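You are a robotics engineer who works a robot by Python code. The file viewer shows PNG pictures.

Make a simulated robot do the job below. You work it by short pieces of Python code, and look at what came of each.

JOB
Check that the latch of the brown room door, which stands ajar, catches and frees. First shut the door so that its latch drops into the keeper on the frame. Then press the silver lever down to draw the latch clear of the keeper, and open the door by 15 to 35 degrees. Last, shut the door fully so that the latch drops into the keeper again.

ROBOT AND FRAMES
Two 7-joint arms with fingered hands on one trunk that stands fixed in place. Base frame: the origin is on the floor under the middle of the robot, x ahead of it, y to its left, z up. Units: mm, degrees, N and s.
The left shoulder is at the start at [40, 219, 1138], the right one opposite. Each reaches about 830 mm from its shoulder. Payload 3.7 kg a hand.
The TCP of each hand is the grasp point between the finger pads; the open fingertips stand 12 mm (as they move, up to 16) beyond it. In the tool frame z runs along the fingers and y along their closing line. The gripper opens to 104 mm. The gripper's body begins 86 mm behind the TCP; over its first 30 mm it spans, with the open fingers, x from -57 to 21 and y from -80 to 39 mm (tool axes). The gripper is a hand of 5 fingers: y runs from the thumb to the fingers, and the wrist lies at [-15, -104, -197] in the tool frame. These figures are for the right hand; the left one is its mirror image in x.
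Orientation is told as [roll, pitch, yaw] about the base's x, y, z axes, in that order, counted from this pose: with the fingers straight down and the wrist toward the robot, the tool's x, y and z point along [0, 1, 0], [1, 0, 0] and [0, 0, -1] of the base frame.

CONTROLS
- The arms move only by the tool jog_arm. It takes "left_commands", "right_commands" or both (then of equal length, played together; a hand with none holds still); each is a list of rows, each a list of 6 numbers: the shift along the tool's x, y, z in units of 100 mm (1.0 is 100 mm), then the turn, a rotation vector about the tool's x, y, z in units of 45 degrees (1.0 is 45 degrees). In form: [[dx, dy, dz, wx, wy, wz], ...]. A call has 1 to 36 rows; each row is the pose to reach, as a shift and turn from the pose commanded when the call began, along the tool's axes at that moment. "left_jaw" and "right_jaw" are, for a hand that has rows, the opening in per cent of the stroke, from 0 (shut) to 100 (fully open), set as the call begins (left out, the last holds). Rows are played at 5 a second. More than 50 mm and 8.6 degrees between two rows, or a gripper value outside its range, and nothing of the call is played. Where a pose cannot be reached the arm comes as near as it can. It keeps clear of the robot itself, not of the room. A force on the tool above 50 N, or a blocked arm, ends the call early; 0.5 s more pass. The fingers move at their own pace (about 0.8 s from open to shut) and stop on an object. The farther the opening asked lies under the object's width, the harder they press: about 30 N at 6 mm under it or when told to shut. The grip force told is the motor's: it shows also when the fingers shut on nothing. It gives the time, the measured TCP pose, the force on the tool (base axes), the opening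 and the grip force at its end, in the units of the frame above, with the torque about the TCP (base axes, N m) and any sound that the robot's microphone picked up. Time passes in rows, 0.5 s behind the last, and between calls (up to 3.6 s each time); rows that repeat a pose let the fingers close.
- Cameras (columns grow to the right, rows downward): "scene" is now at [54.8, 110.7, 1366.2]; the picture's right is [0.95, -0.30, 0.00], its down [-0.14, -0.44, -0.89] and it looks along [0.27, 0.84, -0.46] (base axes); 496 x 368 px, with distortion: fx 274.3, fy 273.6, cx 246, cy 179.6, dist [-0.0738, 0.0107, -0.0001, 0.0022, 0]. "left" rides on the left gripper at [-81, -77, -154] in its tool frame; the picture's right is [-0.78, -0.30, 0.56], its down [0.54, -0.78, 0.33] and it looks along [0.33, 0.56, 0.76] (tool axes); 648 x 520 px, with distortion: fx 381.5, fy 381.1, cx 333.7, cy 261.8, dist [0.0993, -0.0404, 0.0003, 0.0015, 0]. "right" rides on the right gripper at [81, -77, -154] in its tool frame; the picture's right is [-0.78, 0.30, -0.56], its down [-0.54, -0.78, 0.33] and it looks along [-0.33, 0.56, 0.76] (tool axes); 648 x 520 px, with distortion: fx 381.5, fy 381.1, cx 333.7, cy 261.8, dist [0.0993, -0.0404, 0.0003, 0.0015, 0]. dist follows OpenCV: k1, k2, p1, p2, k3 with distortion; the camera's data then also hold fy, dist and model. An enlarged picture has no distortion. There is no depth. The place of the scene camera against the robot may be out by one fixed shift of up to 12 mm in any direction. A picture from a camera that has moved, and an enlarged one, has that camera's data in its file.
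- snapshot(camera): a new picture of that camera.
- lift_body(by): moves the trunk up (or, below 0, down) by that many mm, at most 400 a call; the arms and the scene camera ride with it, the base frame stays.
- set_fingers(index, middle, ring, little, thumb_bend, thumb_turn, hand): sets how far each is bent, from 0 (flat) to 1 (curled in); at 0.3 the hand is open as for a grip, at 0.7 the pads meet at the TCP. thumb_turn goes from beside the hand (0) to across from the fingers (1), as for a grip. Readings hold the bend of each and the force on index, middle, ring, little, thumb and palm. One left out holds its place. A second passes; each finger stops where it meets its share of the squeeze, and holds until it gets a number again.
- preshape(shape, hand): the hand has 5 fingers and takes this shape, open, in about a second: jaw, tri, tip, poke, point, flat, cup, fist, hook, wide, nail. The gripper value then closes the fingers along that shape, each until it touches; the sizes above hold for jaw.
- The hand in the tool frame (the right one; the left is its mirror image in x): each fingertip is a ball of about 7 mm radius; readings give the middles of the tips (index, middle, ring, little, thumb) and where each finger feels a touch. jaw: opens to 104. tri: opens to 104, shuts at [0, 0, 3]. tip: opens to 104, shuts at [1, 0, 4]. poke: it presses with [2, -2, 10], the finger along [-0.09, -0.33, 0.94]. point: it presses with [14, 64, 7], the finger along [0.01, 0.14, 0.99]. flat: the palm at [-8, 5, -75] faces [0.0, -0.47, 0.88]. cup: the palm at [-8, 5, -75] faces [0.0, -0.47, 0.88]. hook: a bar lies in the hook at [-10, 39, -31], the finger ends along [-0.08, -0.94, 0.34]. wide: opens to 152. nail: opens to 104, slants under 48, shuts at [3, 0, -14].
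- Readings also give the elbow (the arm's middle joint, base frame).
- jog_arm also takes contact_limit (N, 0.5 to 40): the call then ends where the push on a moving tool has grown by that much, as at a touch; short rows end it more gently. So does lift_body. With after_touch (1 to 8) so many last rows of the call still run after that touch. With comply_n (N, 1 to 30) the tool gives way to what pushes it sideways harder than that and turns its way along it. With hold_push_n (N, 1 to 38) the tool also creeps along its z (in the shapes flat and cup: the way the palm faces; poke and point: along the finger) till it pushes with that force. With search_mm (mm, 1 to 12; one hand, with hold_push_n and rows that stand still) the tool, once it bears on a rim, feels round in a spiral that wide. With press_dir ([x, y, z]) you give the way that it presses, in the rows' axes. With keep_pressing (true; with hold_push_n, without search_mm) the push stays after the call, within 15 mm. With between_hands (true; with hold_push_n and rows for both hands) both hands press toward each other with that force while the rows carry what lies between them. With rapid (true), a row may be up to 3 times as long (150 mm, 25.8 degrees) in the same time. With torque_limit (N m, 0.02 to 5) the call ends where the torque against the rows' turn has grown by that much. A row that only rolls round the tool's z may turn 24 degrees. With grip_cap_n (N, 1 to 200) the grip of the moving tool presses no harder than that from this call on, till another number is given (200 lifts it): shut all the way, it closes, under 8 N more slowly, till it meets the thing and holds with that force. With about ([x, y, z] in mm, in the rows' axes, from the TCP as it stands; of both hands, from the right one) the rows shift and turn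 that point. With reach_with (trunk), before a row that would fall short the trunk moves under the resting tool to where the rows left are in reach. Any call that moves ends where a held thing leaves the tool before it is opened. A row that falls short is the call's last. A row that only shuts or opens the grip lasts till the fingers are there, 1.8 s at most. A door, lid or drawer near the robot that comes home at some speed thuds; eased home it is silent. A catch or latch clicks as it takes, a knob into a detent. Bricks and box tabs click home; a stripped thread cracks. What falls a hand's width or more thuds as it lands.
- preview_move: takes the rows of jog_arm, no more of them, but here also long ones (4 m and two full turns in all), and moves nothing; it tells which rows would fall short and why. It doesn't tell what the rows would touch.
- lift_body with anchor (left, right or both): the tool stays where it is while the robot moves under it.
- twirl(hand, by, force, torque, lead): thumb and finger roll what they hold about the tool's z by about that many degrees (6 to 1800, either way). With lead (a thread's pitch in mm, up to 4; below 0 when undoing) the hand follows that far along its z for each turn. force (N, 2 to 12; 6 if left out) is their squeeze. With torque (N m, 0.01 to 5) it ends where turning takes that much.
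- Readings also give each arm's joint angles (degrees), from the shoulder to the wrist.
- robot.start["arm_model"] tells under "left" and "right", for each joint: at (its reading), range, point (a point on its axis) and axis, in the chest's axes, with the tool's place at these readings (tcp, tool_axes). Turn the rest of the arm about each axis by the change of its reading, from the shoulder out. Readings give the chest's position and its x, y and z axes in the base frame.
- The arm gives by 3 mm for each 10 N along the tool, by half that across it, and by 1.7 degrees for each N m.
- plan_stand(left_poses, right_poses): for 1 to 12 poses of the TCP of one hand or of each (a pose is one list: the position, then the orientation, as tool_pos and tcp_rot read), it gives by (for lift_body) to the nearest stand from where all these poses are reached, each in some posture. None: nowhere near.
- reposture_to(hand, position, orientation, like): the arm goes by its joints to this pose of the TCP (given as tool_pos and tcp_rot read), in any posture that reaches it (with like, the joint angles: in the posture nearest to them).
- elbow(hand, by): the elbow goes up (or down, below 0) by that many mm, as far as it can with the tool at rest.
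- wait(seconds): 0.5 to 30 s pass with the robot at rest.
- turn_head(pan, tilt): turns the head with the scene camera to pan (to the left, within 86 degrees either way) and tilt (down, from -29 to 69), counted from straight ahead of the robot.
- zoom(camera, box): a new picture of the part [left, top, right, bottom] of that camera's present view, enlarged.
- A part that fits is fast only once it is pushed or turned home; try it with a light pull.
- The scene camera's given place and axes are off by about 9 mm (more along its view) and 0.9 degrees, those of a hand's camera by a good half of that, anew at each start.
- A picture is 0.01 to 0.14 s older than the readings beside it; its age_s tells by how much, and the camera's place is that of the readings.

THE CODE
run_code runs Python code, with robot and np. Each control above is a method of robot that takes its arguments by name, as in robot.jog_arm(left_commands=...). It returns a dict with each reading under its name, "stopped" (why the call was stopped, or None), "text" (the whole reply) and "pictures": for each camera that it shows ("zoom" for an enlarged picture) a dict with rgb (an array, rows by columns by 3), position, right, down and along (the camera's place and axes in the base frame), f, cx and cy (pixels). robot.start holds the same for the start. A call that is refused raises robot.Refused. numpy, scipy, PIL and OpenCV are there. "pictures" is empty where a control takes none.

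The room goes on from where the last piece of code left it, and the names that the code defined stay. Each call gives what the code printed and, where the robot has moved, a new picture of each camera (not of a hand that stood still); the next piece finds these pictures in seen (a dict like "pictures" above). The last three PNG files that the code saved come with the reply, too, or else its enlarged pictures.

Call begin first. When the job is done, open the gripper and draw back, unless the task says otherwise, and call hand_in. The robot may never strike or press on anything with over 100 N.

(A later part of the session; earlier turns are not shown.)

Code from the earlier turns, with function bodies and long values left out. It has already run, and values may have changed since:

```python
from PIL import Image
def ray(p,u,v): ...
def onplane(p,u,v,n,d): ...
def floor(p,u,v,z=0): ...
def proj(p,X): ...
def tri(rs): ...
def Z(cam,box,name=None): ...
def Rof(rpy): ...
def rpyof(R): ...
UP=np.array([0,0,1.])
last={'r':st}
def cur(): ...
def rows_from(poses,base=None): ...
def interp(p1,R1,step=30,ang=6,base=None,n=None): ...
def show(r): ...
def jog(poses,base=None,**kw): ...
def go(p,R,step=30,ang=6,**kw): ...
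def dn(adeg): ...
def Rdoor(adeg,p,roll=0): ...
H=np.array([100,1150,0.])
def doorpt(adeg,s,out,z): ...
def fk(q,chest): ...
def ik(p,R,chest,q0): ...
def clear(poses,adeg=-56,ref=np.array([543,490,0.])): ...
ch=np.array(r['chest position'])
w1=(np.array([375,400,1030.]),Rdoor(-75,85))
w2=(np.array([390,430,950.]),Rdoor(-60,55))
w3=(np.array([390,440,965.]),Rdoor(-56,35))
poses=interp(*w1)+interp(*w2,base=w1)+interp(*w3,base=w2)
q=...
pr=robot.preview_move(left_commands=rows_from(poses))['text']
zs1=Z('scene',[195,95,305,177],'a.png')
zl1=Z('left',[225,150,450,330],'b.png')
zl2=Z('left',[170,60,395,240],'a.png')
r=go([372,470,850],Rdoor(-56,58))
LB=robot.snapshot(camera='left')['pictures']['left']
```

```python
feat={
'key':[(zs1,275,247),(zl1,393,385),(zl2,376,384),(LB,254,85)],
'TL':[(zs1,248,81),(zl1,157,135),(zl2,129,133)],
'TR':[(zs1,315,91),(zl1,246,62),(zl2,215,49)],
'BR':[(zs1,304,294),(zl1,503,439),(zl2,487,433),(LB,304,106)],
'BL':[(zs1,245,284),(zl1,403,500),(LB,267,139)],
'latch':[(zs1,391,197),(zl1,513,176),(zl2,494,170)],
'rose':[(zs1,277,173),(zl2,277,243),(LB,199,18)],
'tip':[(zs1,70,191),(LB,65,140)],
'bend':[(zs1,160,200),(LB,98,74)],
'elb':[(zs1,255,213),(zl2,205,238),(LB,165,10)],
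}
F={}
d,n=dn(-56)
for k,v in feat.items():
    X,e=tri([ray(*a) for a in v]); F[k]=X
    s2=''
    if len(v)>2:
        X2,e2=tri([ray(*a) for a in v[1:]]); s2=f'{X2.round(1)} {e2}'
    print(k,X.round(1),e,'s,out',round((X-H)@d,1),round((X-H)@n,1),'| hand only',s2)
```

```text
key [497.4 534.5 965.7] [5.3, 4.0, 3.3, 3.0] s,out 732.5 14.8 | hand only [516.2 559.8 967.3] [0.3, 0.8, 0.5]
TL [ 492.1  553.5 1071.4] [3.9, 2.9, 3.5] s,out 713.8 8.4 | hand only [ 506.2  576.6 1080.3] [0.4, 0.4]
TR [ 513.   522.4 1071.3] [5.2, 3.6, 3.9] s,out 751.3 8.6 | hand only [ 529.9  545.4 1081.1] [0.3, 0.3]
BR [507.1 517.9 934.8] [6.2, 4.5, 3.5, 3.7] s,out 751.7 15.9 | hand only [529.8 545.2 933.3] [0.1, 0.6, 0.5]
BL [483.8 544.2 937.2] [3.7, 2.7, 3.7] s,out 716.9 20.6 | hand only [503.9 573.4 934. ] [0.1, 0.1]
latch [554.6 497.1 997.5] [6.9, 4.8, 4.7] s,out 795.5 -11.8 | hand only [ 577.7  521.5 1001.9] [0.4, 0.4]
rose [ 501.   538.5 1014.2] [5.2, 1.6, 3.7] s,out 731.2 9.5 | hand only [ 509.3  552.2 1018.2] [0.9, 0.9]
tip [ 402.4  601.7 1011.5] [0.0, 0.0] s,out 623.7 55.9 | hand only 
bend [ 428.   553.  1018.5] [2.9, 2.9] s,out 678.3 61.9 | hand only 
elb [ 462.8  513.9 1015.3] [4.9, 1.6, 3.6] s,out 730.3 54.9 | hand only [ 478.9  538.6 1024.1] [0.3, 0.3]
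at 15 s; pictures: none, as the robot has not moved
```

```python
r=robot.preshape(shape='fist',hand='left'); last['r']=r; print(r['left_fingertips'])
r=go(doorpt(-56,690,90,865),Rdoor(-54,45))
r=go(doorpt(-56,690,-35,865),Rdoor(-54,45),step=8,contact_limit=6)
```

```text
[[-6.1, -5.1, -53.9], [9.6, -7.0, -54.3], [25.2, -10.3, -60.1], [37.1, -10.9, -61.5], [-21.2, 19.9, -19.0]]
time=17.8 | stopped=None | tool_pos=[410.7, 528.3, 863.9] | tcp_rot=[0.5, -44.9, 35.5] | wrist_force=[0.9, 0.5, -0.1] | ft_torque=[0.02, -0.02, -0.03] | gripper_width=96.0 | grasp_force=0.1 | bend=[1.0, 1.0, 1.0, 1.0, 0.86, 0.85] | finger forces=[0.0, 0.1, 0.0, 0.0, 0.1, 0.0] | joint angles=[32.3, 81.5, -87.9, 108.9, -37.1, -76.4, 136.1] | elbow=[76.4, 531.2, 1152.2]
   >> left joints allow a turn about the tool's z of: [80.0, -310.0]
time=23.5 | stopped=None | tool_pos=[515.1, 596.0, 865.2] | tcp_rot=[-0.1, -44.9, 36.0] | wrist_force=[-0.4, -0.5, 0.0] | ft_torque=[-0.01, -0.03, 0.03] | gripper_width=96.0 | grasp_force=0.1 | bend=[1.0, 1.0, 1.0, 1.0, 0.86, 0.85] | finger forces=[0.1, 0.0, 0.1, 0.0, 0.1, 0.0] | joint angles=[42.5, 73.2, -84.7, 84.2, -33.4, -55.7, 135.3] | elbow=[114.4, 515.5, 1132.1]
   >> left joints allow a turn about the tool's z of: [60.0, -290.0]
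at 24 s; pictures: scene, left
```

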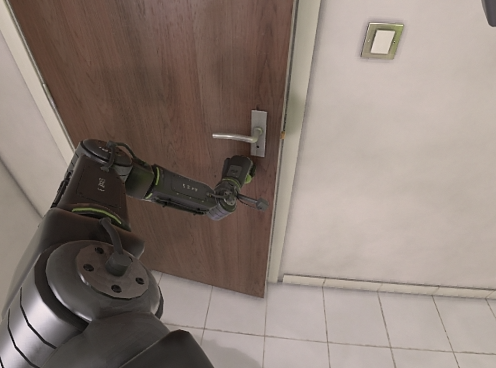

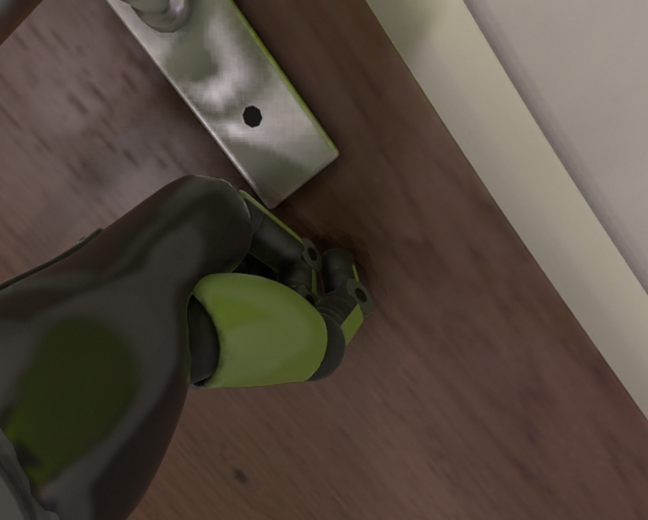

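```python
p0,Rc=cur()
d,n=dn(-50)
r=go(p0-n*70,Rdoor(-49,45),step=5,contact_limit=6)
```

```text
time=26.8 | stopped=None | tool_pos=[567.6, 641.2, 865.5] | tcp_rot=[0.3, -45.4, 41.1] | wrist_force=[0.9, 0.7, -0.5] | ft_torque=[-0.01, -0.01, -0.03] | gripper_width=96.0 | grasp_force=0.0 | bend=[1.0, 1.0, 1.0, 1.0, 0.85, 0.85] | finger forces=[0.0, 0.0, 0.0, 0.1, 0.0, 0.0] | joint angles=[46.7, 63.7, -81.4, 64.9, -30.2, -47.7, 132.2] | elbow=[154.9, 494.0, 1107.1]
   >> left joints allow a turn about the tool's z of: [50.0, -140.0]
at 27 s; pictures: scene, left
```

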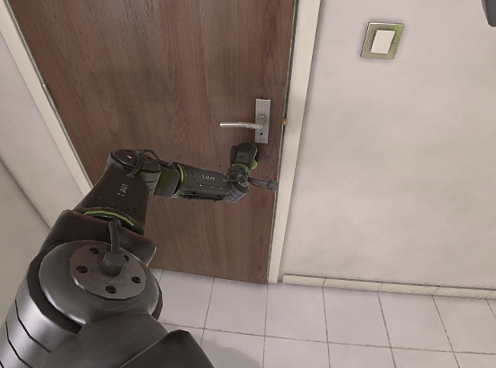

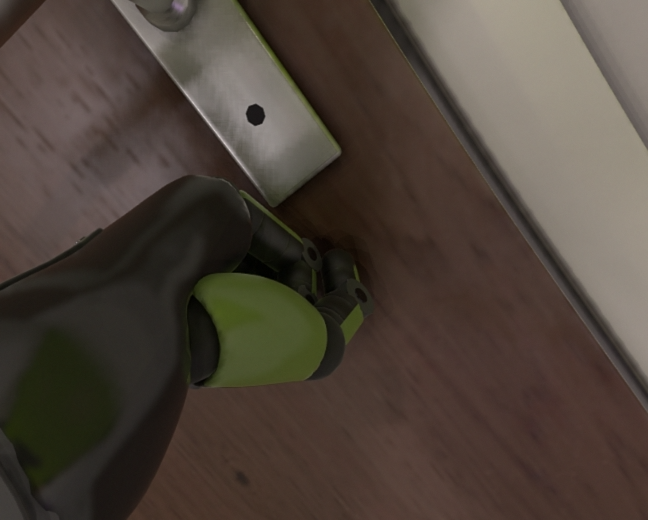

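```python
p0,Rc=cur()
d,n=dn(-47)
r=go(p0-n*60,Rdoor(-46,45),step=3,contact_limit=12)
zz=Z('scene',[210,85,320,167],'a.png')
```

```text
time=29.0 | stopped=stopped in row 9 (left hand): the force on the tool changed by as much as was asked; the commanded pose now lies on the row's line, as far along as the tool got | tool_pos=[577.9, 652.4, 865.0] | tcp_rot=[0.1, -45.2, 41.8] | wrist_force=[-5.4, -2.8, -0.1] | ft_torque=[0.06, -0.08, -0.09] | gripper_width=96.0 | grasp_force=0.1 | bend=[1.0, 1.0, 1.0, 1.0, 0.85, 0.85] | finger forces=[0.0, 0.1, 0.0, 0.1, 5.2, 0.0] | joint angles=[47.6, 61.1, -80.5, 59.1, -30.3, -44.6, 132.0] | elbow=[169.2, 486.6, 1097.6]
   >> left_touch: [-, -, -, -, [-16.3, 24.0, -12.4]]
   >> left joints allow a turn about the tool's z of: [40.0, -100.0]
   >> stopped in row 9 (left hand): the force on the tool changed by as much as was asked; the commanded pose now lies on the row's line, as far along as the tool got
at 29 s; pictures: scene, left, a.png
```

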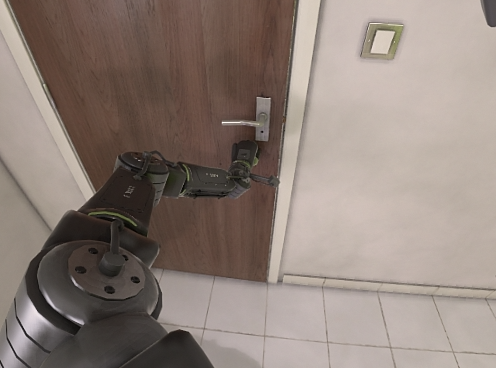

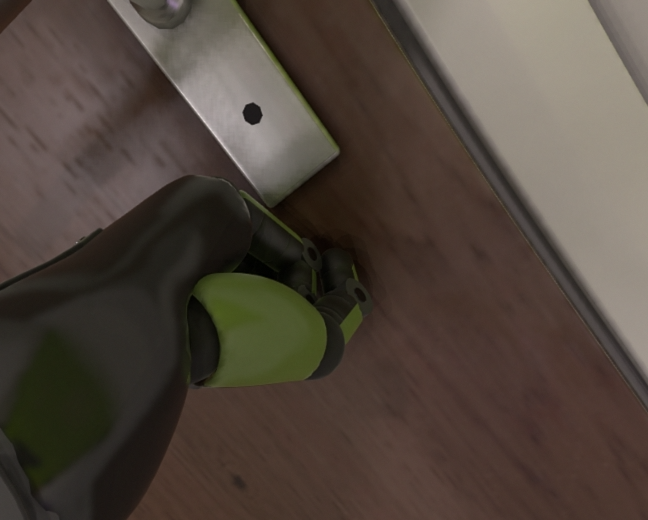

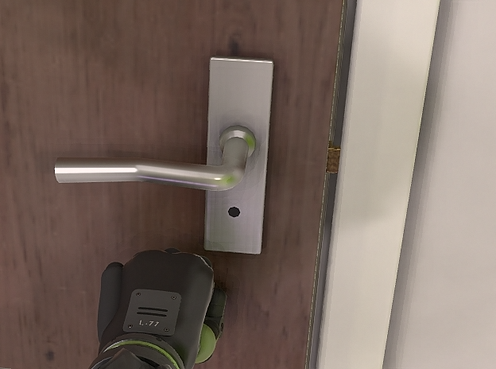

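```python
p0,Rc=cur()
d,n=dn(-47)
r=go(p0-n*40,Rc,step=2,contact_limit=22)
zz=Z('scene',[240,100,310,152],'a.png')
```

```text
time=31.3 | stopped=stopped in row 9 (left hand): the force on the tool changed by as much as was asked; the commanded pose now lies on the row's line, as far along as the tool got | tool_pos=[580.8, 653.8, 863.4] | tcp_rot=[0.2, -46.4, 40.7] | wrist_force=[-14.4, -6.9, -0.4] | ft_torque=[0.16, -0.43, -0.21] | gripper_width=96.0 | grasp_force=0.1 | bend=[1.0, 1.0, 1.0, 1.0, 0.84, 0.85] | finger forces=[0.1, 0.0, 0.1, 0.1, 14.9, 0.1] | joint angles=[47.0, 59.9, -80.1, 56.3, -34.0, -43.3, 135.0] | elbow=[172.3, 483.5, 1092.0]
   >> left_touch: [-, -, -, -, [-16.9, 26.0, -13.3]]
   >> left joints allow a turn about the tool's z of: [50.0, -100.0]
   >> stopped in row 9 (left hand): the force on the tool changed by as much as was asked; the commanded pose now lies on the row's line, as far along as the tool got
at 31 s; pictures: scene, a.png
```

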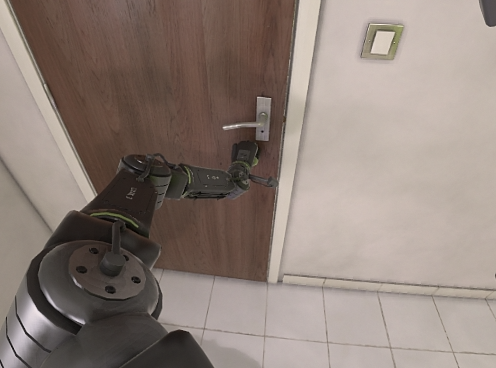

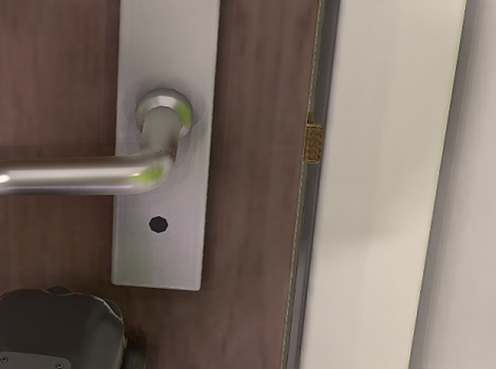

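```python
p0,Rc=cur()
d,n=dn(-47)
r=go(p0-n*30,Rc,step=1.5,contact_limit=22)
zz=Z('scene',[210,85,320,167],'a.png')
```

```text
time=34.3 | stopped=stopped in row 12 (left hand): the force on the tool changed by as much as was asked; the commanded pose now lies on the row's line, as far along as the tool got | tool_pos=[584.1, 657.2, 860.6] | tcp_rot=[0.2, -47.8, 39.1] | wrist_force=[-15.7, -8.3, 1.3] | ft_torque=[0.26, -0.49, -0.29] | gripper_width=96.0 | grasp_force=0.1 | bend=[1.0, 1.0, 1.0, 1.0, 0.85, 0.84] | finger forces=[0.0, 0.0, 0.0, 0.0, 16.6, 0.1] | joint angles=[46.1, 58.5, -79.6, 52.6, -39.5, -41.9, 139.9] | elbow=[176.0, 478.2, 1086.1]
   >> left_touch: [-, -, -, -, [-15.6, 26.5, -15.1]]
   >> left joints allow a turn about the tool's z of: [50.0, -100.0]
   >> stopped in row 12 (left hand): the force on the tool changed by as much as was asked; the commanded pose now lies on the row's line, as far along as the tool got
at 34 s; pictures: scene, left, a.png
```

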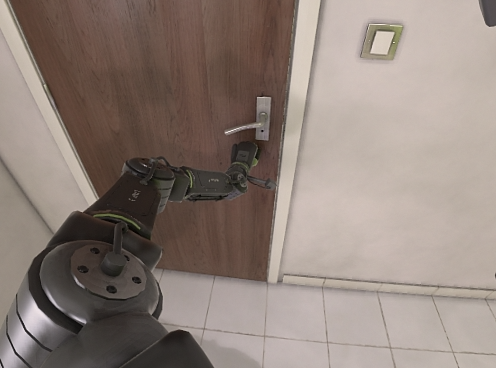

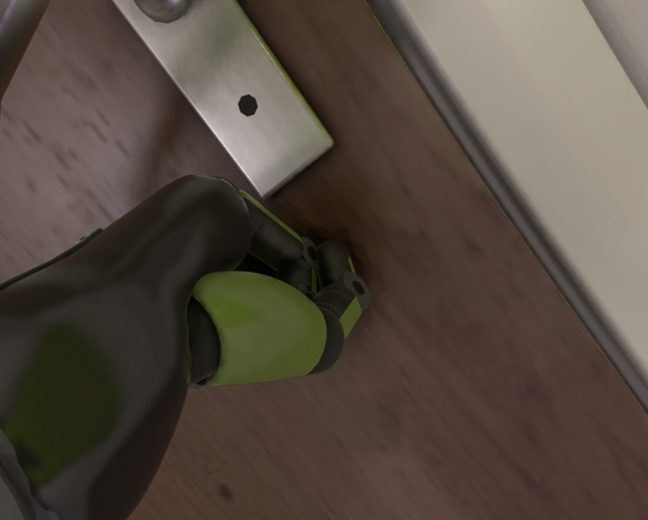

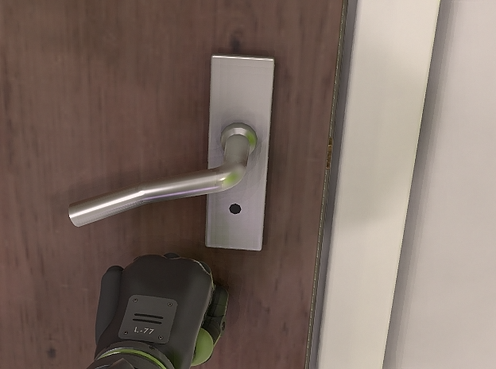

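```python
p0,Rc=cur()
d,n=dn(-47)
r=go(p0-n*30,Rc,step=1.5,contact_limit=27)
zz=Z('scene',[210,85,320,167],'a.png')
```

```text
time=37.5 | stopped=stopped in row 14 (left hand): the force on the tool changed by as much as was asked; the commanded pose now lies on the row's line, as far along as the tool got | tool_pos=[594.4, 663.4, 857.9] | tcp_rot=[0.2, -49.0, 38.0] | wrist_force=[-0.6, 0.9, 0.5] | ft_torque=[-0.04, 0.02, -0.04] | gripper_width=96.0 | grasp_force=0.1 | bend=[1.0, 1.0, 1.0, 1.0, 0.82, 0.84] | finger forces=[0.0, 0.0, 0.0, 0.0, 0.1, 0.0] | joint angles=[46.1, 56.5, -79.1, 47.8, -44.6, -40.1, 144.5] | elbow=[181.3, 474.4, 1081.4]
   >> left joints allow a turn about the tool's z of: [40.0, -90.0]
   >> heard: click, thud
   >> stopped in row 14 (left hand): the force on the tool changed by as much as was asked; the commanded pose now lies on the row's line, as far along as the tool got
at 38 s; pictures: scene, left, a.png
```

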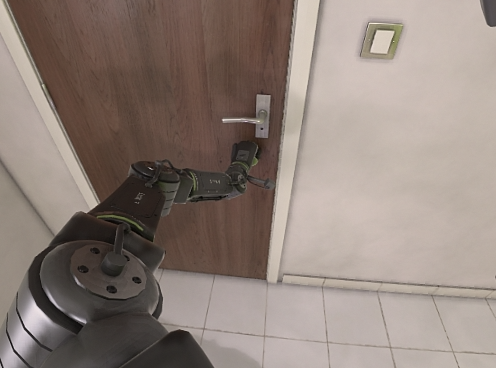

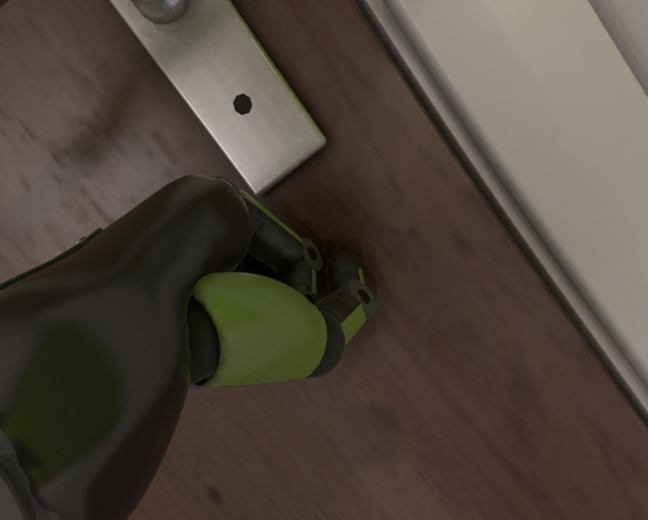

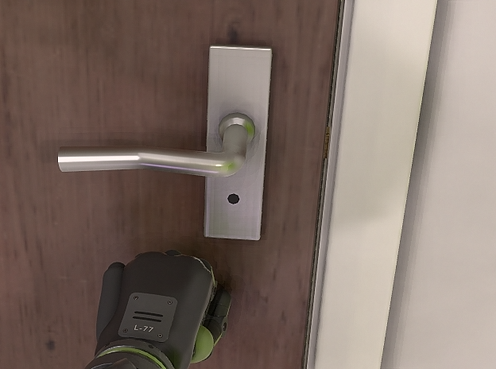

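```python
def touchpt(r):
    p=np.array(r['left_tool_pos']);R=Rof(r['left_tcp_rot'])
    return p+R@np.array(r['left_fingertips'][4])
d,n=dn(-46)
p0,Rc=cur()
Rt=Rdoor(-46,48)
r=go(p0+n*15,Rt)
r=go(p0-n*15,Rt,step=1.5,contact_limit=4); T1=touchpt(r); print(T1,r['left_fingertips'][4])
p1,_=cur()
r=go(p1+n*30,Rt)
r=go(p1+n*30-d*200+UP*-20,Rt)
r=go(p1-n*20-d*200+UP*-20,Rt,step=2,contact_limit=4); T2=touchpt(r); print(T2)
v=T1-T2; print(np.degrees(np.arctan2(v[1],v[0])))
p2,_=cur()
r=go(p2+n*60,Rt)
```

```text
time=38.5 | stopped=None | tool_pos=[583.0, 653.2, 856.8] | tcp_rot=[0.1, -41.5, 43.9] | wrist_force=[0.2, -0.2, -0.4] | ft_torque=[0.0, -0.01, 0.03] | gripper_width=96.0 | grasp_force=0.0 | bend=[1.0, 1.0, 1.0, 1.0, 0.86, 0.85] | finger forces=[0.0, 0.0, 0.0, 0.1, 0.0, 0.0] | joint angles=[47.8, 59.4, -77.7, 57.3, -23.7, -42.8, 124.9] | elbow=[174.1, 480.3, 1095.1]
   >> left joints allow a turn about the tool's z of: [40.0, -80.0]
time=41.3 | stopped=stopped in row 12 (left hand): the force on the tool changed by as much as was asked; the commanded pose now lies on the row's line, as far along as the tool got | tool_pos=[594.1, 660.2, 857.6] | tcp_rot=[0.2, -41.6, 43.7] | wrist_force=[-1.7, -1.0, -0.1] | ft_torque=[0.04, -0.05, -0.04] | gripper_width=96.0 | grasp_force=0.2 | bend=[1.0, 1.0, 1.0, 1.0, 0.86, 0.85] | finger forces=[0.0, 0.1, 0.1, 0.1, 2.6, 0.1] | joint angles=[48.7, 57.2, -77.2, 52.1, -25.2, -39.6, 125.6] | elbow=[182.5, 474.5, 1089.9]
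   >> left_touch: [-, -, -, -, [-15.7, 24.2, -11.3]]
   >> left joints allow a turn about the tool's z of: [30.0, -70.0]
   >> stopped in row 12 (left hand): the force on the tool changed by as much as was asked; the commanded pose now lies on the row's line, as far along as the tool got
[607.634 647.036 883.934] [-18.8, 18.0, -19.3]
time=42.1 | stopped=None | tool_pos=[571.8, 640.6, 856.8] | tcp_rot=[0.2, -41.6, 44.1] | wrist_force=[0.6, 0.0, 0.8] | ft_torque=[-0.02, -0.04, 0.0] | gripper_width=96.0 | grasp_force=0.0 | bend=[1.0, 1.0, 1.0, 1.0, 0.86, 0.85] | finger forces=[0.0, 0.1, 0.0, 0.0, 0.1, 0.0] | joint angles=[45.8, 61.6, -76.7, 63.4, -22.9, -46.9, 123.9] | elbow=[163.6, 489.1, 1095.3]
   >> left joints allow a turn about the tool's z of: [50.0, -100.0]
time=44.3 | stopped=None | tool_pos=[434.2, 784.5, 837.9] | tcp_rot=[-0.3, -42.4, 44.5] | wrist_force=[0.6, -0.8, 0.2] | ft_torque=[0.01, 0.04, -0.01] | gripper_width=96.0 | grasp_force=0.0 | bend=[1.0, 1.0, 1.0, 1.0, 0.85, 0.85] | finger forces=[0.0, 0.0, 0.1, 0.1, 0.0, 0.1] | joint angles=[28.6, 72.8, -74.8, 51.2, -49.9, -35.4, 164.7] | elbow=[97.7, 519.1, 1113.1]
   >> left joints allow a turn about the tool's z of: [10.0, -130.0]
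time=51.1 | stopped=stopped in row 16 (left hand): the force on the tool changed by as much as was asked; the commanded pose now lies on the row's line, as far along as the tool got | tool_pos=[454.1, 801.0, 837.5] | tcp_rot=[-0.1, -42.4, 44.1] | wrist_force=[-0.5, -1.1, -0.1] | ft_torque=[0.03, -0.01, -0.02] | gripper_width=96.0 | grasp_force=0.1 | bend=[1.0, 1.0, 1.0, 1.0, 0.85, 0.85] | finger forces=[0.0, 0.0, 0.0, 0.1, 1.0, 0.1] | joint angles=[16.7, 41.0, 33.2, 38.2, -57.9, 7.9, 78.5] | elbow=[124.1, 436.6, 992.8]
   >> left_touch: [-, -, -, -, [-15.9, 24.6, -12.6]]
   >> left joints allow a turn about the tool's z of: [30.0, -90.0]
   >> stopped in row 16 (left hand): the force on the tool changed by as much as was asked; the commanded pose now lies on the row's line, as far along as the tool got
[468.416 787.068 863.405]
-45.166944418958806
time=52.0 | stopped=None | tool_pos=[411.3, 760.3, 837.5] | tcp_rot=[-0.1, -41.8, 44.2] | wrist_force=[0.0, 0.0, 0.7] | ft_torque=[-0.03, 0.01, -0.02] | gripper_width=96.0 | grasp_force=0.1 | bend=[1.0, 1.0, 1.0, 1.0, 0.85, 0.85] | finger forces=[0.0, 0.0, 0.1, 0.0, 0.0, 0.0] | joint angles=[-8.9, 44.7, 22.9, 63.2, -47.6, -8.8, 95.1] | elbow=[24.0, 450.9, 994.4]
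   >> left joints allow a turn about the tool's z of: [90.0, -170.0]
at 52 s; pictures: scene, left
```

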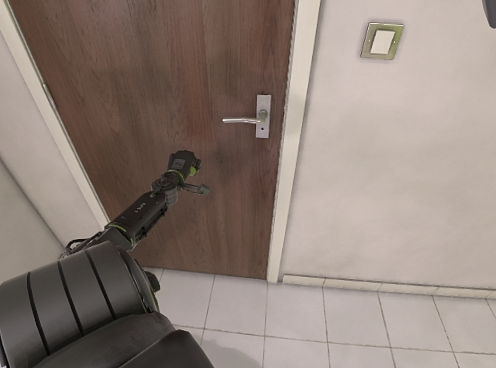

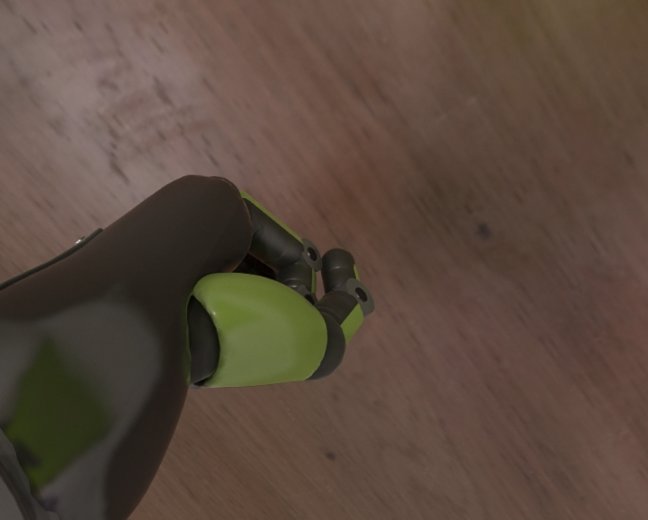

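```python
A0=-45.4
d,n=dn(A0)
pc=np.array([594.1,660.2,857.6])+Rof([0.2,-41.6,43.7])@np.array([-15.7,24.2,-11.3])
DP=pc@n; print(DP, pc@d)
def dp(s,out,z): return d*s+n*(DP+out)+UP*z   # s is absolute along d
print(np.array([594,660,0])@d, H@d)
r=go(dp(-90,150,880),Rdoor(A0,50))
V1=robot.snapshot(camera='left')['pictures']['left']; Image.fromarray(V1['rgb']).save('a.png')
r=go(dp(-10,130,900),Rdoor(A0,50))
V2=robot.snapshot(camera='left')['pictures']['left']; Image.fromarray(V2['rgb']).save('b.png')
r=go(dp(-90,150,1040),Rdoor(A0,20))
V3=robot.snapshot(camera='left')['pictures']['left']; Image.fromarray(V3['rgb']).save('c.png')
```

```text
-896.9583636665608 -37.02607877936677
-52.85827687493122 -748.6146475901297
time=54.3 | stopped=None | tool_pos=[467.4, 587.3, 880.2] | tcp_rot=[0.3, -40.1, 44.0] | wrist_force=[-0.2, -0.7, -0.4] | ft_torque=[0.01, -0.01, -0.01] | gripper_width=96.0 | grasp_force=0.1 | bend=[1.0, 1.0, 1.0, 1.0, 0.85, 0.85] | finger forces=[0.0, 0.0, 0.0, 0.1, 0.1, 0.0] | joint angles=[-11.8, 46.4, 4.9, 98.2, -28.6, -47.5, 81.4] | elbow=[13.3, 448.0, 992.2]
   >> left joints allow a turn about the tool's z of: [300.0, -300.0]
time=55.4 | stopped=None | tool_pos=[538.4, 543.9, 901.7] | tcp_rot=[-0.1, -39.8, 44.9] | wrist_force=[0.4, -0.2, -0.4] | ft_torque=[0.0, 0.01, 0.03] | gripper_width=96.0 | grasp_force=0.1 | bend=[1.0, 1.0, 1.0, 1.0, 0.85, 0.85] | finger forces=[0.1, 0.0, 0.0, 0.0, 0.0, 0.0] | joint angles=[6.5, 41.7, -5.9, 93.1, -27.8, -54.0, 74.1] | elbow=[84.8, 428.6, 977.9]
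   >> left joints allow a turn about the tool's z of: [70.0, -200.0]
time=57.0 | stopped=None | tool_pos=[469.7, 589.7, 1040.1] | tcp_rot=[0.3, -70.1, 44.1] | wrist_force=[0.9, 0.0, 0.1] | ft_torque=[-0.01, 0.03, -0.03] | gripper_width=96.0 | grasp_force=0.0 | bend=[1.0, 1.0, 1.0, 1.0, 0.85, 0.85] | finger forces=[0.0, 0.0, 0.1, 0.0, 0.1, 0.0] | joint angles=[-14.0, 45.1, 12.4, 106.5, -60.9, -47.6, 97.2] | elbow=[5.0, 446.5, 992.0]
   >> left joints allow a turn about the tool's z of: [70.0, -330.0]
at 57 s; pictures: scene, left, a.png, b.png, c.png
```

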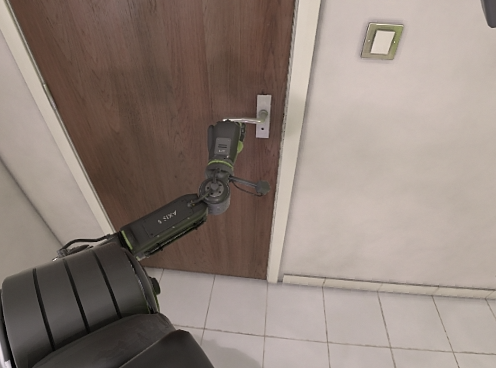

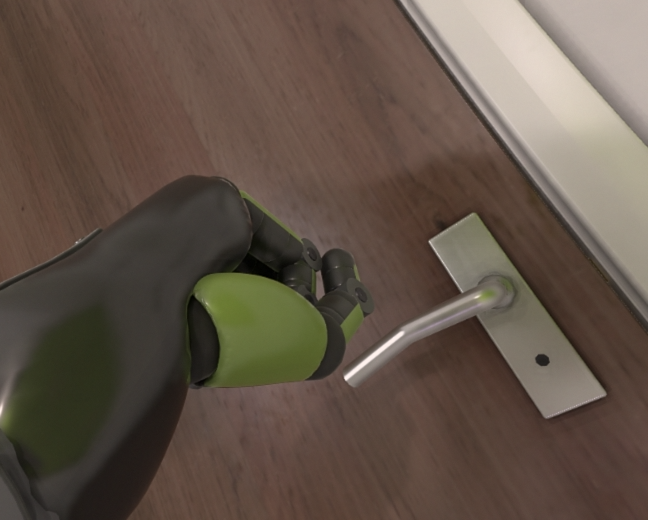

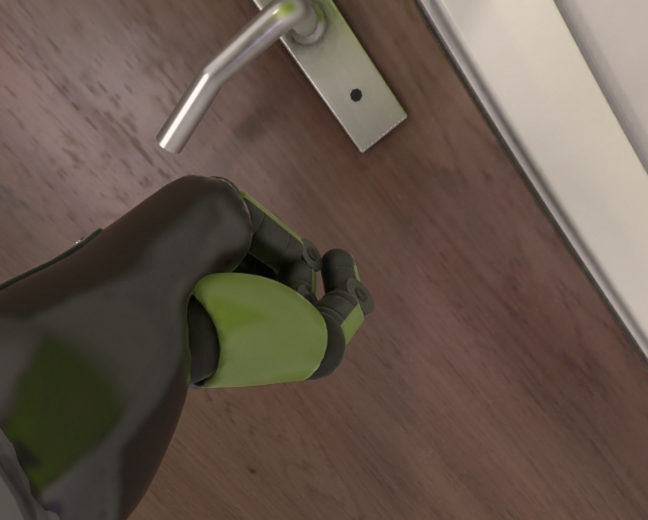

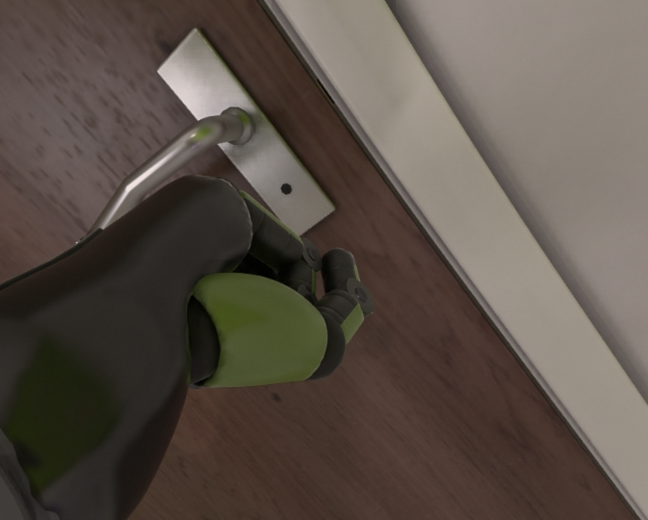

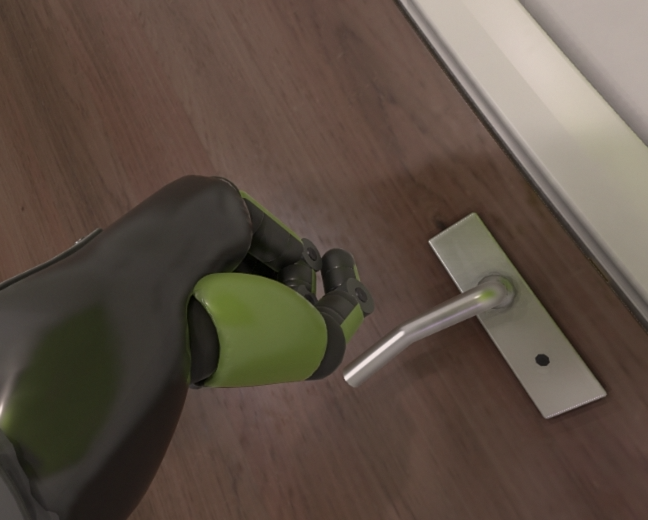

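```python
feat={
'key':[(V1,356,95),(V2,286,188.5),(V3,542.5,360)],
'TL':[(V2,157,71),(V3,429,241)],
'TR':[(V2,195,28),(V3,474,212)],
'BR':[(V1,407,116),(V2,334,208),(V3,606,395)],
'BL':[(V1,362,152),(V3,546,418)],
'rose':[(V1,304,22),(V2,236,126),(V3,497,293)],
'tip':[(V1,168,146),(V3,349,381)],
'bend':[(V1,212,76),(V2,131,188),(V3,407,335)],
'elb':[(V1,290,10),(V2,203,131),(V3,489,297)],
}
G={}
for k,v in feat.items():
    X,e=tri([ray(*a) for a in v]); G[k]=X
    print(k,X.round(1),e,'s,out,z',round(X@d,1),round(X@n-DP,1),round(X[2],1))
robot.turn_head(pan=75,tilt=0)
SH=robot.snapshot(camera='scene')['pictures']['scene']; Image.fromarray(SH['rgb']).resize((992,736),Image.LANCZOS).save('a.png')
```

```text
key [613.5 639.4 966.8] [0.5, 0.5, 0.4] s,out,z -24.5 11.2 966.8
TL [ 601.2  655.3 1079.7] [0.3, 0.3] s,out,z -44.4 8.8 1079.7
TR [ 629.4  627.6 1080. ] [0.4, 0.4] s,out,z -4.9 8.2 1080.0
BR [627.9 625.9 933.3] [0.8, 0.2, 0.7] s,out,z -4.8 10.4 933.3
BL [601.1 655.2 933.4] [0.3, 0.3] s,out,z -44.4 8.9 933.4
rose [ 610.6  635.5 1020.7] [2.0, 1.3, 0.9] s,out,z -23.8 16.0 1020.7
tip [ 496.2  680.4 1015.8] [1.0, 1.0] s,out,z -136.0 65.9 1015.8
bend [ 530.9  637.9 1023.7] [0.6, 0.3, 0.7] s,out,z -81.5 71.0 1023.7
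elb [ 577.2  605.5 1020.8] [0.9, 1.0, 1.6] s,out,z -25.8 60.8 1020.8
at 58 s; pictures: scene, a.png
```

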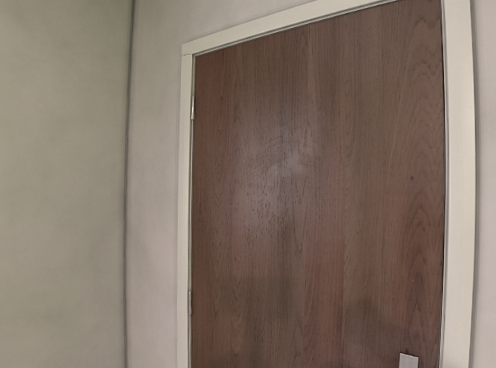

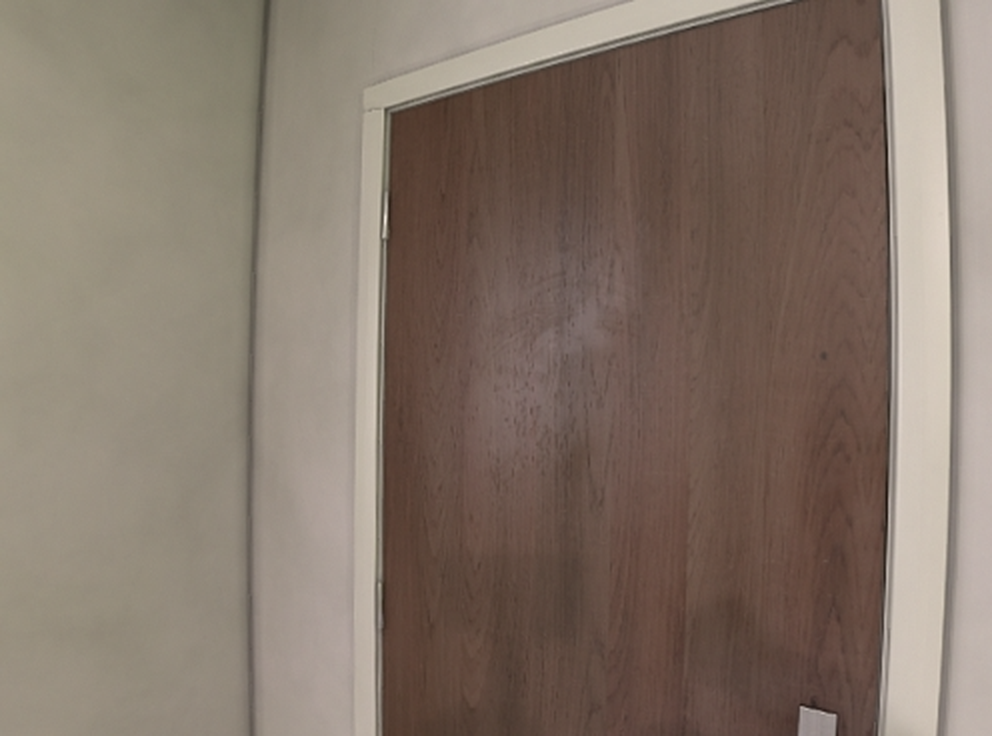

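```python
for uv,o in [((385,215),8),((380,605),8),((888,400),0),((886,600),0),((801,707),9),((836,714),9)]:
    X=onplane(SH,uv[0]/2,uv[1]/2,n,DP+o); print(uv,X.round(),round(X@d))
# from ajar / shut plate positions
for aj,sh in [([516.2,559.8],G['key'][:2]),([506.2,576.6],G['TL'][:2]),([529.8,545.2],G['BR'][:2])]:
    aj=np.array(aj); print((aj-sh)@d[:2],(aj-sh)@n[:2])
robot.turn_head(pan=52,tilt=38)
r=robot.preshape(shape='hook',hand='left'); last['r']=r; show(r); print(r['left_fingertips'])
```

```text
(385, 215) [ 121. 1144. 1764.] -730
(380, 605) [ 109. 1155. 1027.] -746
(888, 400) [ 668.  600. 1446.] 42
(886, 600) [ 670.  598. 1204.] 45
(801, 707) [ 602.  654. 1050.] -43
(836, 714) [ 630.  626. 1052.] -3
-11.64186590242563 125.1661011321077
-10.676958372695072 122.88874887952365
-11.394210893223576 126.5364409281508
time=61.5 | stopped=None | tool_pos=[468.1, 589.4, 1039.7] | tcp_rot=[0.2, -70.1, 44.2] | wrist_force=[0.6, 0.9, 1.2] | ft_torque=[-0.04, -0.02, -0.01] | gripper_width=40.1 | grasp_force=0.1 | bend=[0.56, 0.49, 0.55, 0.63, 0.34, 0.13] | finger forces=[0.1, 0.0, 0.1, 0.0, 0.0, 0.0] | joint angles=[-13.9, 45.0, 12.3, 106.5, -61.0, -47.7, 97.2] | elbow=[5.2, 449.8, 990.6]
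[[-8.5, 35.4, -15.0], [11.6, 38.6, -8.0], [28.9, 32.9, -14.4], [46.4, 23.4, -29.5], [-49.2, 49.8, -41.5]]
at 61 s; pictures: scene, left
```

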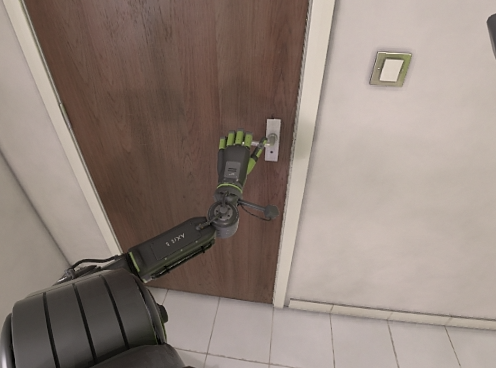

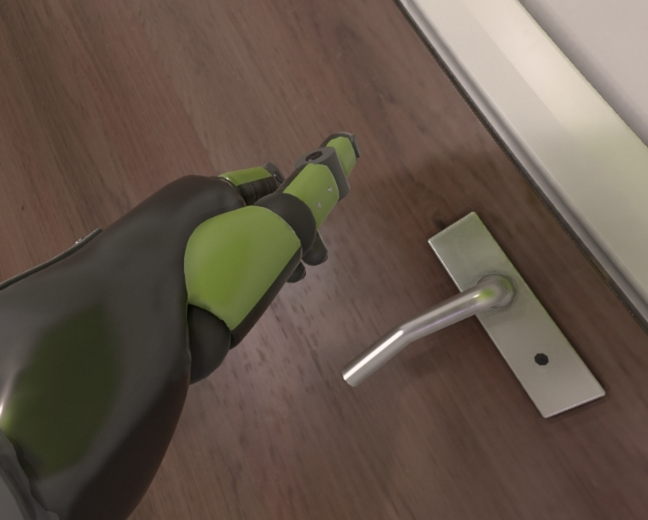

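```python
H=dp(-740,8,0); print(H)
PIV=dp(-24.5,68,1021)
B=np.array([10,39,-31.])
Rg=Rdoor(A0,20)
def tcp_for(bar,R): return bar-R@B
r=go(tcp_for(dp(-107,120,1070),Rg),Rg)
r=go(tcp_for(dp(-107,61,1068),Rg),Rg,step=10,contact_limit=6)
zz=Z('scene',[215,95,325,177],'a.png')
```

```text
[ 113.368 1151.084    0.   ]
time=62.4 | stopped=None | tool_pos=[495.4, 627.1, 1021.5] | tcp_rot=[0.1, -70.0, 44.8] | wrist_force=[0.2, 0.8, -0.2] | ft_torque=[-0.04, 0.0, -0.01] | gripper_width=40.1 | grasp_force=0.0 | bend=[0.59, 0.52, 0.58, 0.67, 0.74, 0.14] | finger forces=[0.0, 0.0, 0.0, 0.0, 0.0, 0.0] | joint angles=[-6.4, 46.1, 8.7, 94.1, -65.7, -43.5, 104.6] | elbow=[33.6, 447.1, 993.2]
   >> left joints allow a turn about the tool's z of: [80.0, -320.0]
time=65.3 | stopped=None | tool_pos=[539.1, 667.5, 1021.9] | tcp_rot=[0.2, -70.0, 44.2] | wrist_force=[0.5, -0.1, 0.1] | ft_torque=[-0.01, 0.01, 0.0] | gripper_width=40.1 | grasp_force=0.0 | bend=[0.59, 0.52, 0.58, 0.67, 0.74, 0.14] | finger forces=[0.1, 0.0, 0.0, 0.0, 0.1, 0.1] | joint angles=[6.7, 47.1, 3.5, 78.4, -71.6, -36.5, 112.0] | elbow=[85.8, 452.3, 999.7]
   >> left joints allow a turn about the tool's z of: [80.0, -320.0]
at 65 s; pictures: scene, left, a.png
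```

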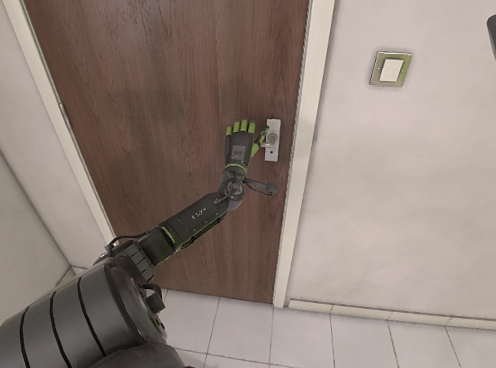

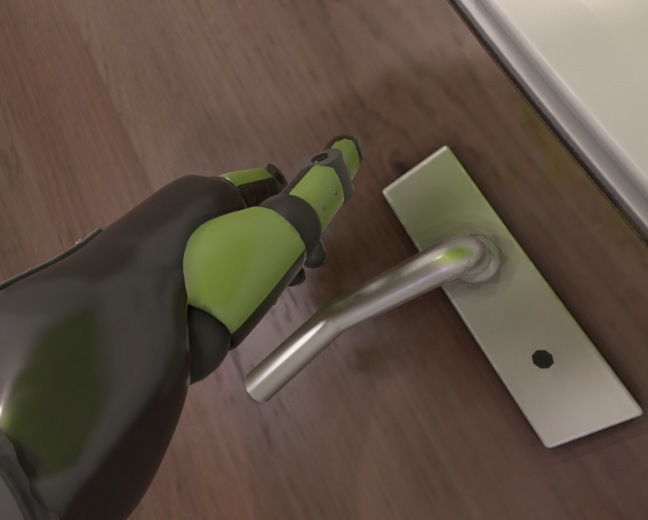

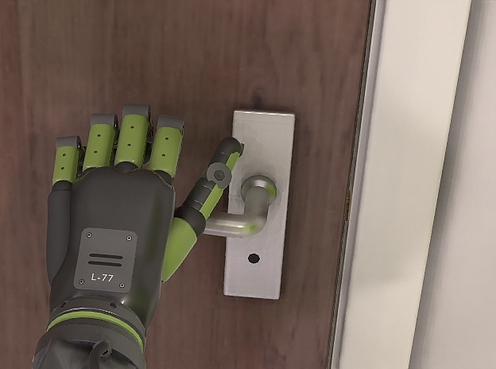

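```python
V4=seen['left']
for k,uv in [('tip',(254,394)),('bend',(329,322)),('key',(542,359)),('elb',(458,257))]:
    X,e=tri([ray(*a) for a in feat[k]+[(V4,*uv)]]); print(k,e,round(X@d,1),round(X@n-DP,1),round(X[2],1))
def loc(X): return np.array([X@d,X@n-DP,X[2]]).round(1)
def tips(r):
    p=np.array(r['left_tool_pos']);R=Rof(r['left_tcp_rot'])
    return np.array([loc(p+R@np.array(t)) for t in r['left_fingertips']])
print(tips(last['r']))
r=go(tcp_for(dp(-107,61,1016),Rg),Rg,step=3,contact_limit=3)
p,R=cur(); print(loc(p+R@B)); print(tips(r))
```

```text
tip [1.1, 1.2, 0.9] -135.5 67.0 1015.2
bend [1.0, 0.9, 0.3, 1.5] -81.6 71.9 1023.4
key [0.8, 0.5, 0.1, 0.8] -24.9 10.3 966.8
elb [1.3, 1.4, 1.2, 1.3] -26.3 60.2 1020.6
[[ -88.9   48.9 1058.5]
 [-108.2   40.4 1060.7]
 [-125.2   47.6 1056.5]
 [-144.6   65.3 1051.8]
 [ -47.3   65.8 1080.2]]
time=69.2 | stopped=stopped in row 17 (left hand): the force on the tool changed by as much as was asked; the commanded pose now lies on the row's line, as far along as the tool got | tool_pos=[539.3, 667.0, 975.4] | tcp_rot=[-1.1, -69.7, 45.6] | wrist_force=[1.3, 2.0, 0.1] | ft_torque=[-0.04, 0.11, 0.01] | gripper_width=40.1 | grasp_force=0.1 | bend=[0.6, 0.52, 0.58, 0.68, 0.74, 0.14] | finger forces=[2.6, 0.0, 0.2, 1.3, 0.1, 0.0] | joint angles=[7.8, 44.7, 0.1, 71.6, -81.5, -38.3, 123.0] | elbow=[90.4, 443.6, 992.3]
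   >> left_touch: [[-8.0, 31.2, -20.3], -, -, [41.6, 18.9, -24.0], -]
   >> left joints allow a turn about the tool's z of: [90.0, -310.0]
   >> stopped in row 17 (left hand): the force on the tool changed by as much as was asked; the commanded pose now lies on the row's line, as far along as the tool got
[-106.6   60.2 1022.7]
[[ -87.3   48.1 1012. ]
 [-108.    40.4 1014.1]
 [-125.2   49.3 1009. ]
 [-144.3   65.5 1005. ]
 [ -47.2   65.6 1034.2]]
at 69 s; pictures: scene, left
```

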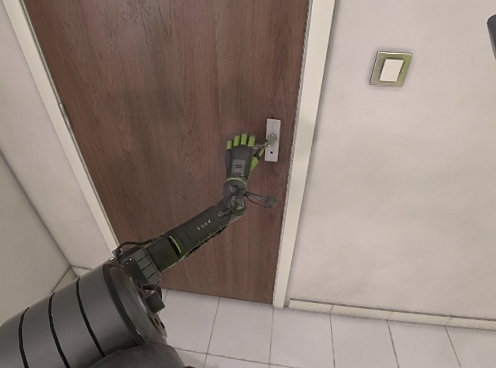

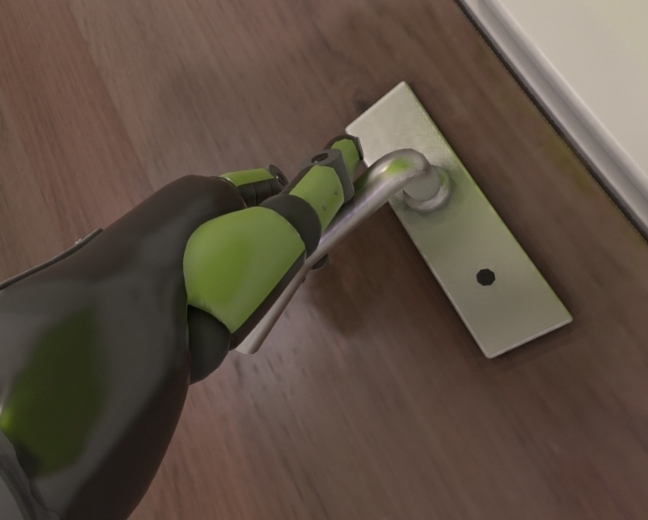

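```python
r=go(tcp_for(dp(-109,55,1022),Rg),Rg,step=3)
r=go(tcp_for(dp(-109,55,1000),Rg),Rg,step=2,contact_limit=3)
p,R=cur(); print(loc(p+R@B)); print(tips(r))
```

```text
time=70.3 | stopped=None | tool_pos=[541.8, 672.9, 975.3] | tcp_rot=[0.2, -70.0, 44.6] | wrist_force=[-1.1, 0.6, 1.8] | ft_torque=[-0.02, 0.03, -0.01] | gripper_width=39.7 | grasp_force=0.1 | bend=[0.6, 0.52, 0.58, 0.67, 0.74, 0.13] | finger forces=[0.0, 0.0, 0.1, 1.3, 0.2, 0.0] | joint angles=[8.9, 45.1, -0.8, 69.5, -83.3, -38.3, 125.0] | elbow=[93.3, 442.7, 993.3]
   >> left_touch: [-, -, -, [41.8, 18.2, -23.7], -]
   >> left joints allow a turn about the tool's z of: [90.0, -310.0]
time=72.0 | stopped=stopped in row 6 (left hand): the force on the tool changed by as much as was asked; the commanded pose now lies on the row's line, as far along as the tool got | tool_pos=[540.4, 670.8, 971.4] | tcp_rot=[-1.1, -70.2, 45.5] | wrist_force=[-2.7, 0.5, 1.7] | ft_torque=[-0.06, -0.08, -0.07] | gripper_width=39.7 | grasp_force=0.0 | bend=[0.59, 0.52, 0.58, 0.68, 0.78, 0.13] | finger forces=[0.1, 0.0, 0.0, 1.4, 2.1, 0.0] | joint angles=[9.0, 44.9, -1.3, 68.7, -84.4, -38.7, 126.8] | elbow=[99.5, 442.8, 991.4]
   >> left_touch: [-, -, -, [42.0, 18.3, -24.8], [-48.3, 39.2, -38.9]]
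   >> left joints allow a turn about the tool's z of: [90.0, -310.0]
   >> stopped in row 6 (left hand): the force on the tool changed by as much as was asked; the commanded pose now lies on the row's line, as far along as the tool got
[-108.5   57.1 1018.5]
[[ -90.5   44.3 1008. ]
 [-109.9   37.3 1010.1]
 [-127.1   46.1 1005. ]
 [-146.    63.4 1001.2]
 [ -49.8   64.4 1032.2]]
at 72 s; pictures: scene, left
```

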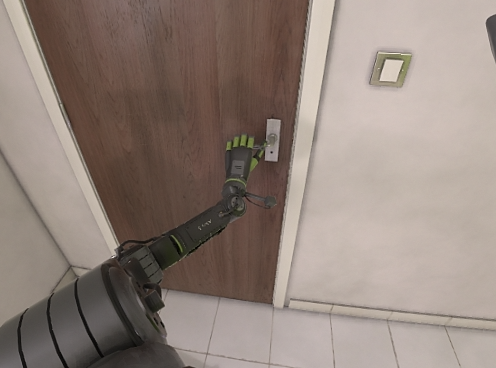

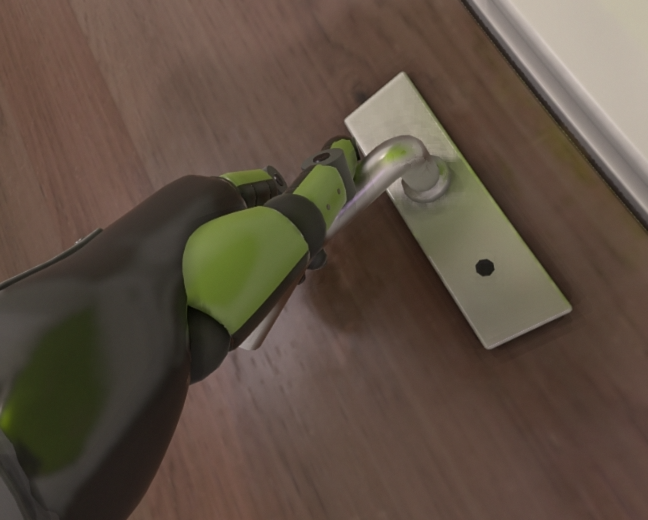

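```python
p,R=cur()
r=jog([(p,Rg)]*6,left_jaw=0,grip_cap_n=20)
p,R=cur(); print(loc(p+R@B)); print(tips(r)); print(r['left_fingertips'])
zz=Z('scene',[215,95,325,177],'a.png')
```

```text
time=73.2 | stopped=None | tool_pos=[543.8, 676.0, 972.1] | tcp_rot=[0.4, -69.8, 43.8] | wrist_force=[8.2, 6.5, 5.9] | mean force=[4.85, 3.89, 4.77] | ft_torque=[-0.29, 0.19, -0.28] | gripper_width=30.9 | grasp_force=19.7 | bend=[0.72, 0.72, 0.72, 0.75, 0.75, 0.13] | finger forces=[5.6, 5.3, 3.8, 0.1, 4.2, 0.0] | joint angles=[9.2, 45.3, -1.2, 68.8, -83.8, -37.9, 126.0] | elbow=[92.8, 446.5, 994.3]
   >> left_touch: [[-7.1, 21.1, -26.2], [10.0, 17.9, -23.7], [26.0, 15.7, -22.9], -, [-45.0, 35.4, -42.7]]
   >> left joints allow a turn about the tool's z of: [90.0, -310.0]
[-109.5   50.7 1019.4]
[[ -92.1   47.1 1000. ]
 [-109.4   45.1  997.8]
 [-126.9   48.   997.6]
 [-144.1   65.1  996.3]
 [ -52.1   58.2 1033.1]]
[[-7.4, 22.1, -20.9], [9.9, 20.6, -18.3], [27.4, 19.3, -21.1], [44.4, 12.1, -36.8], [-47.4, 49.5, -42.4]]
at 73 s; pictures: scene, left, a.png
```

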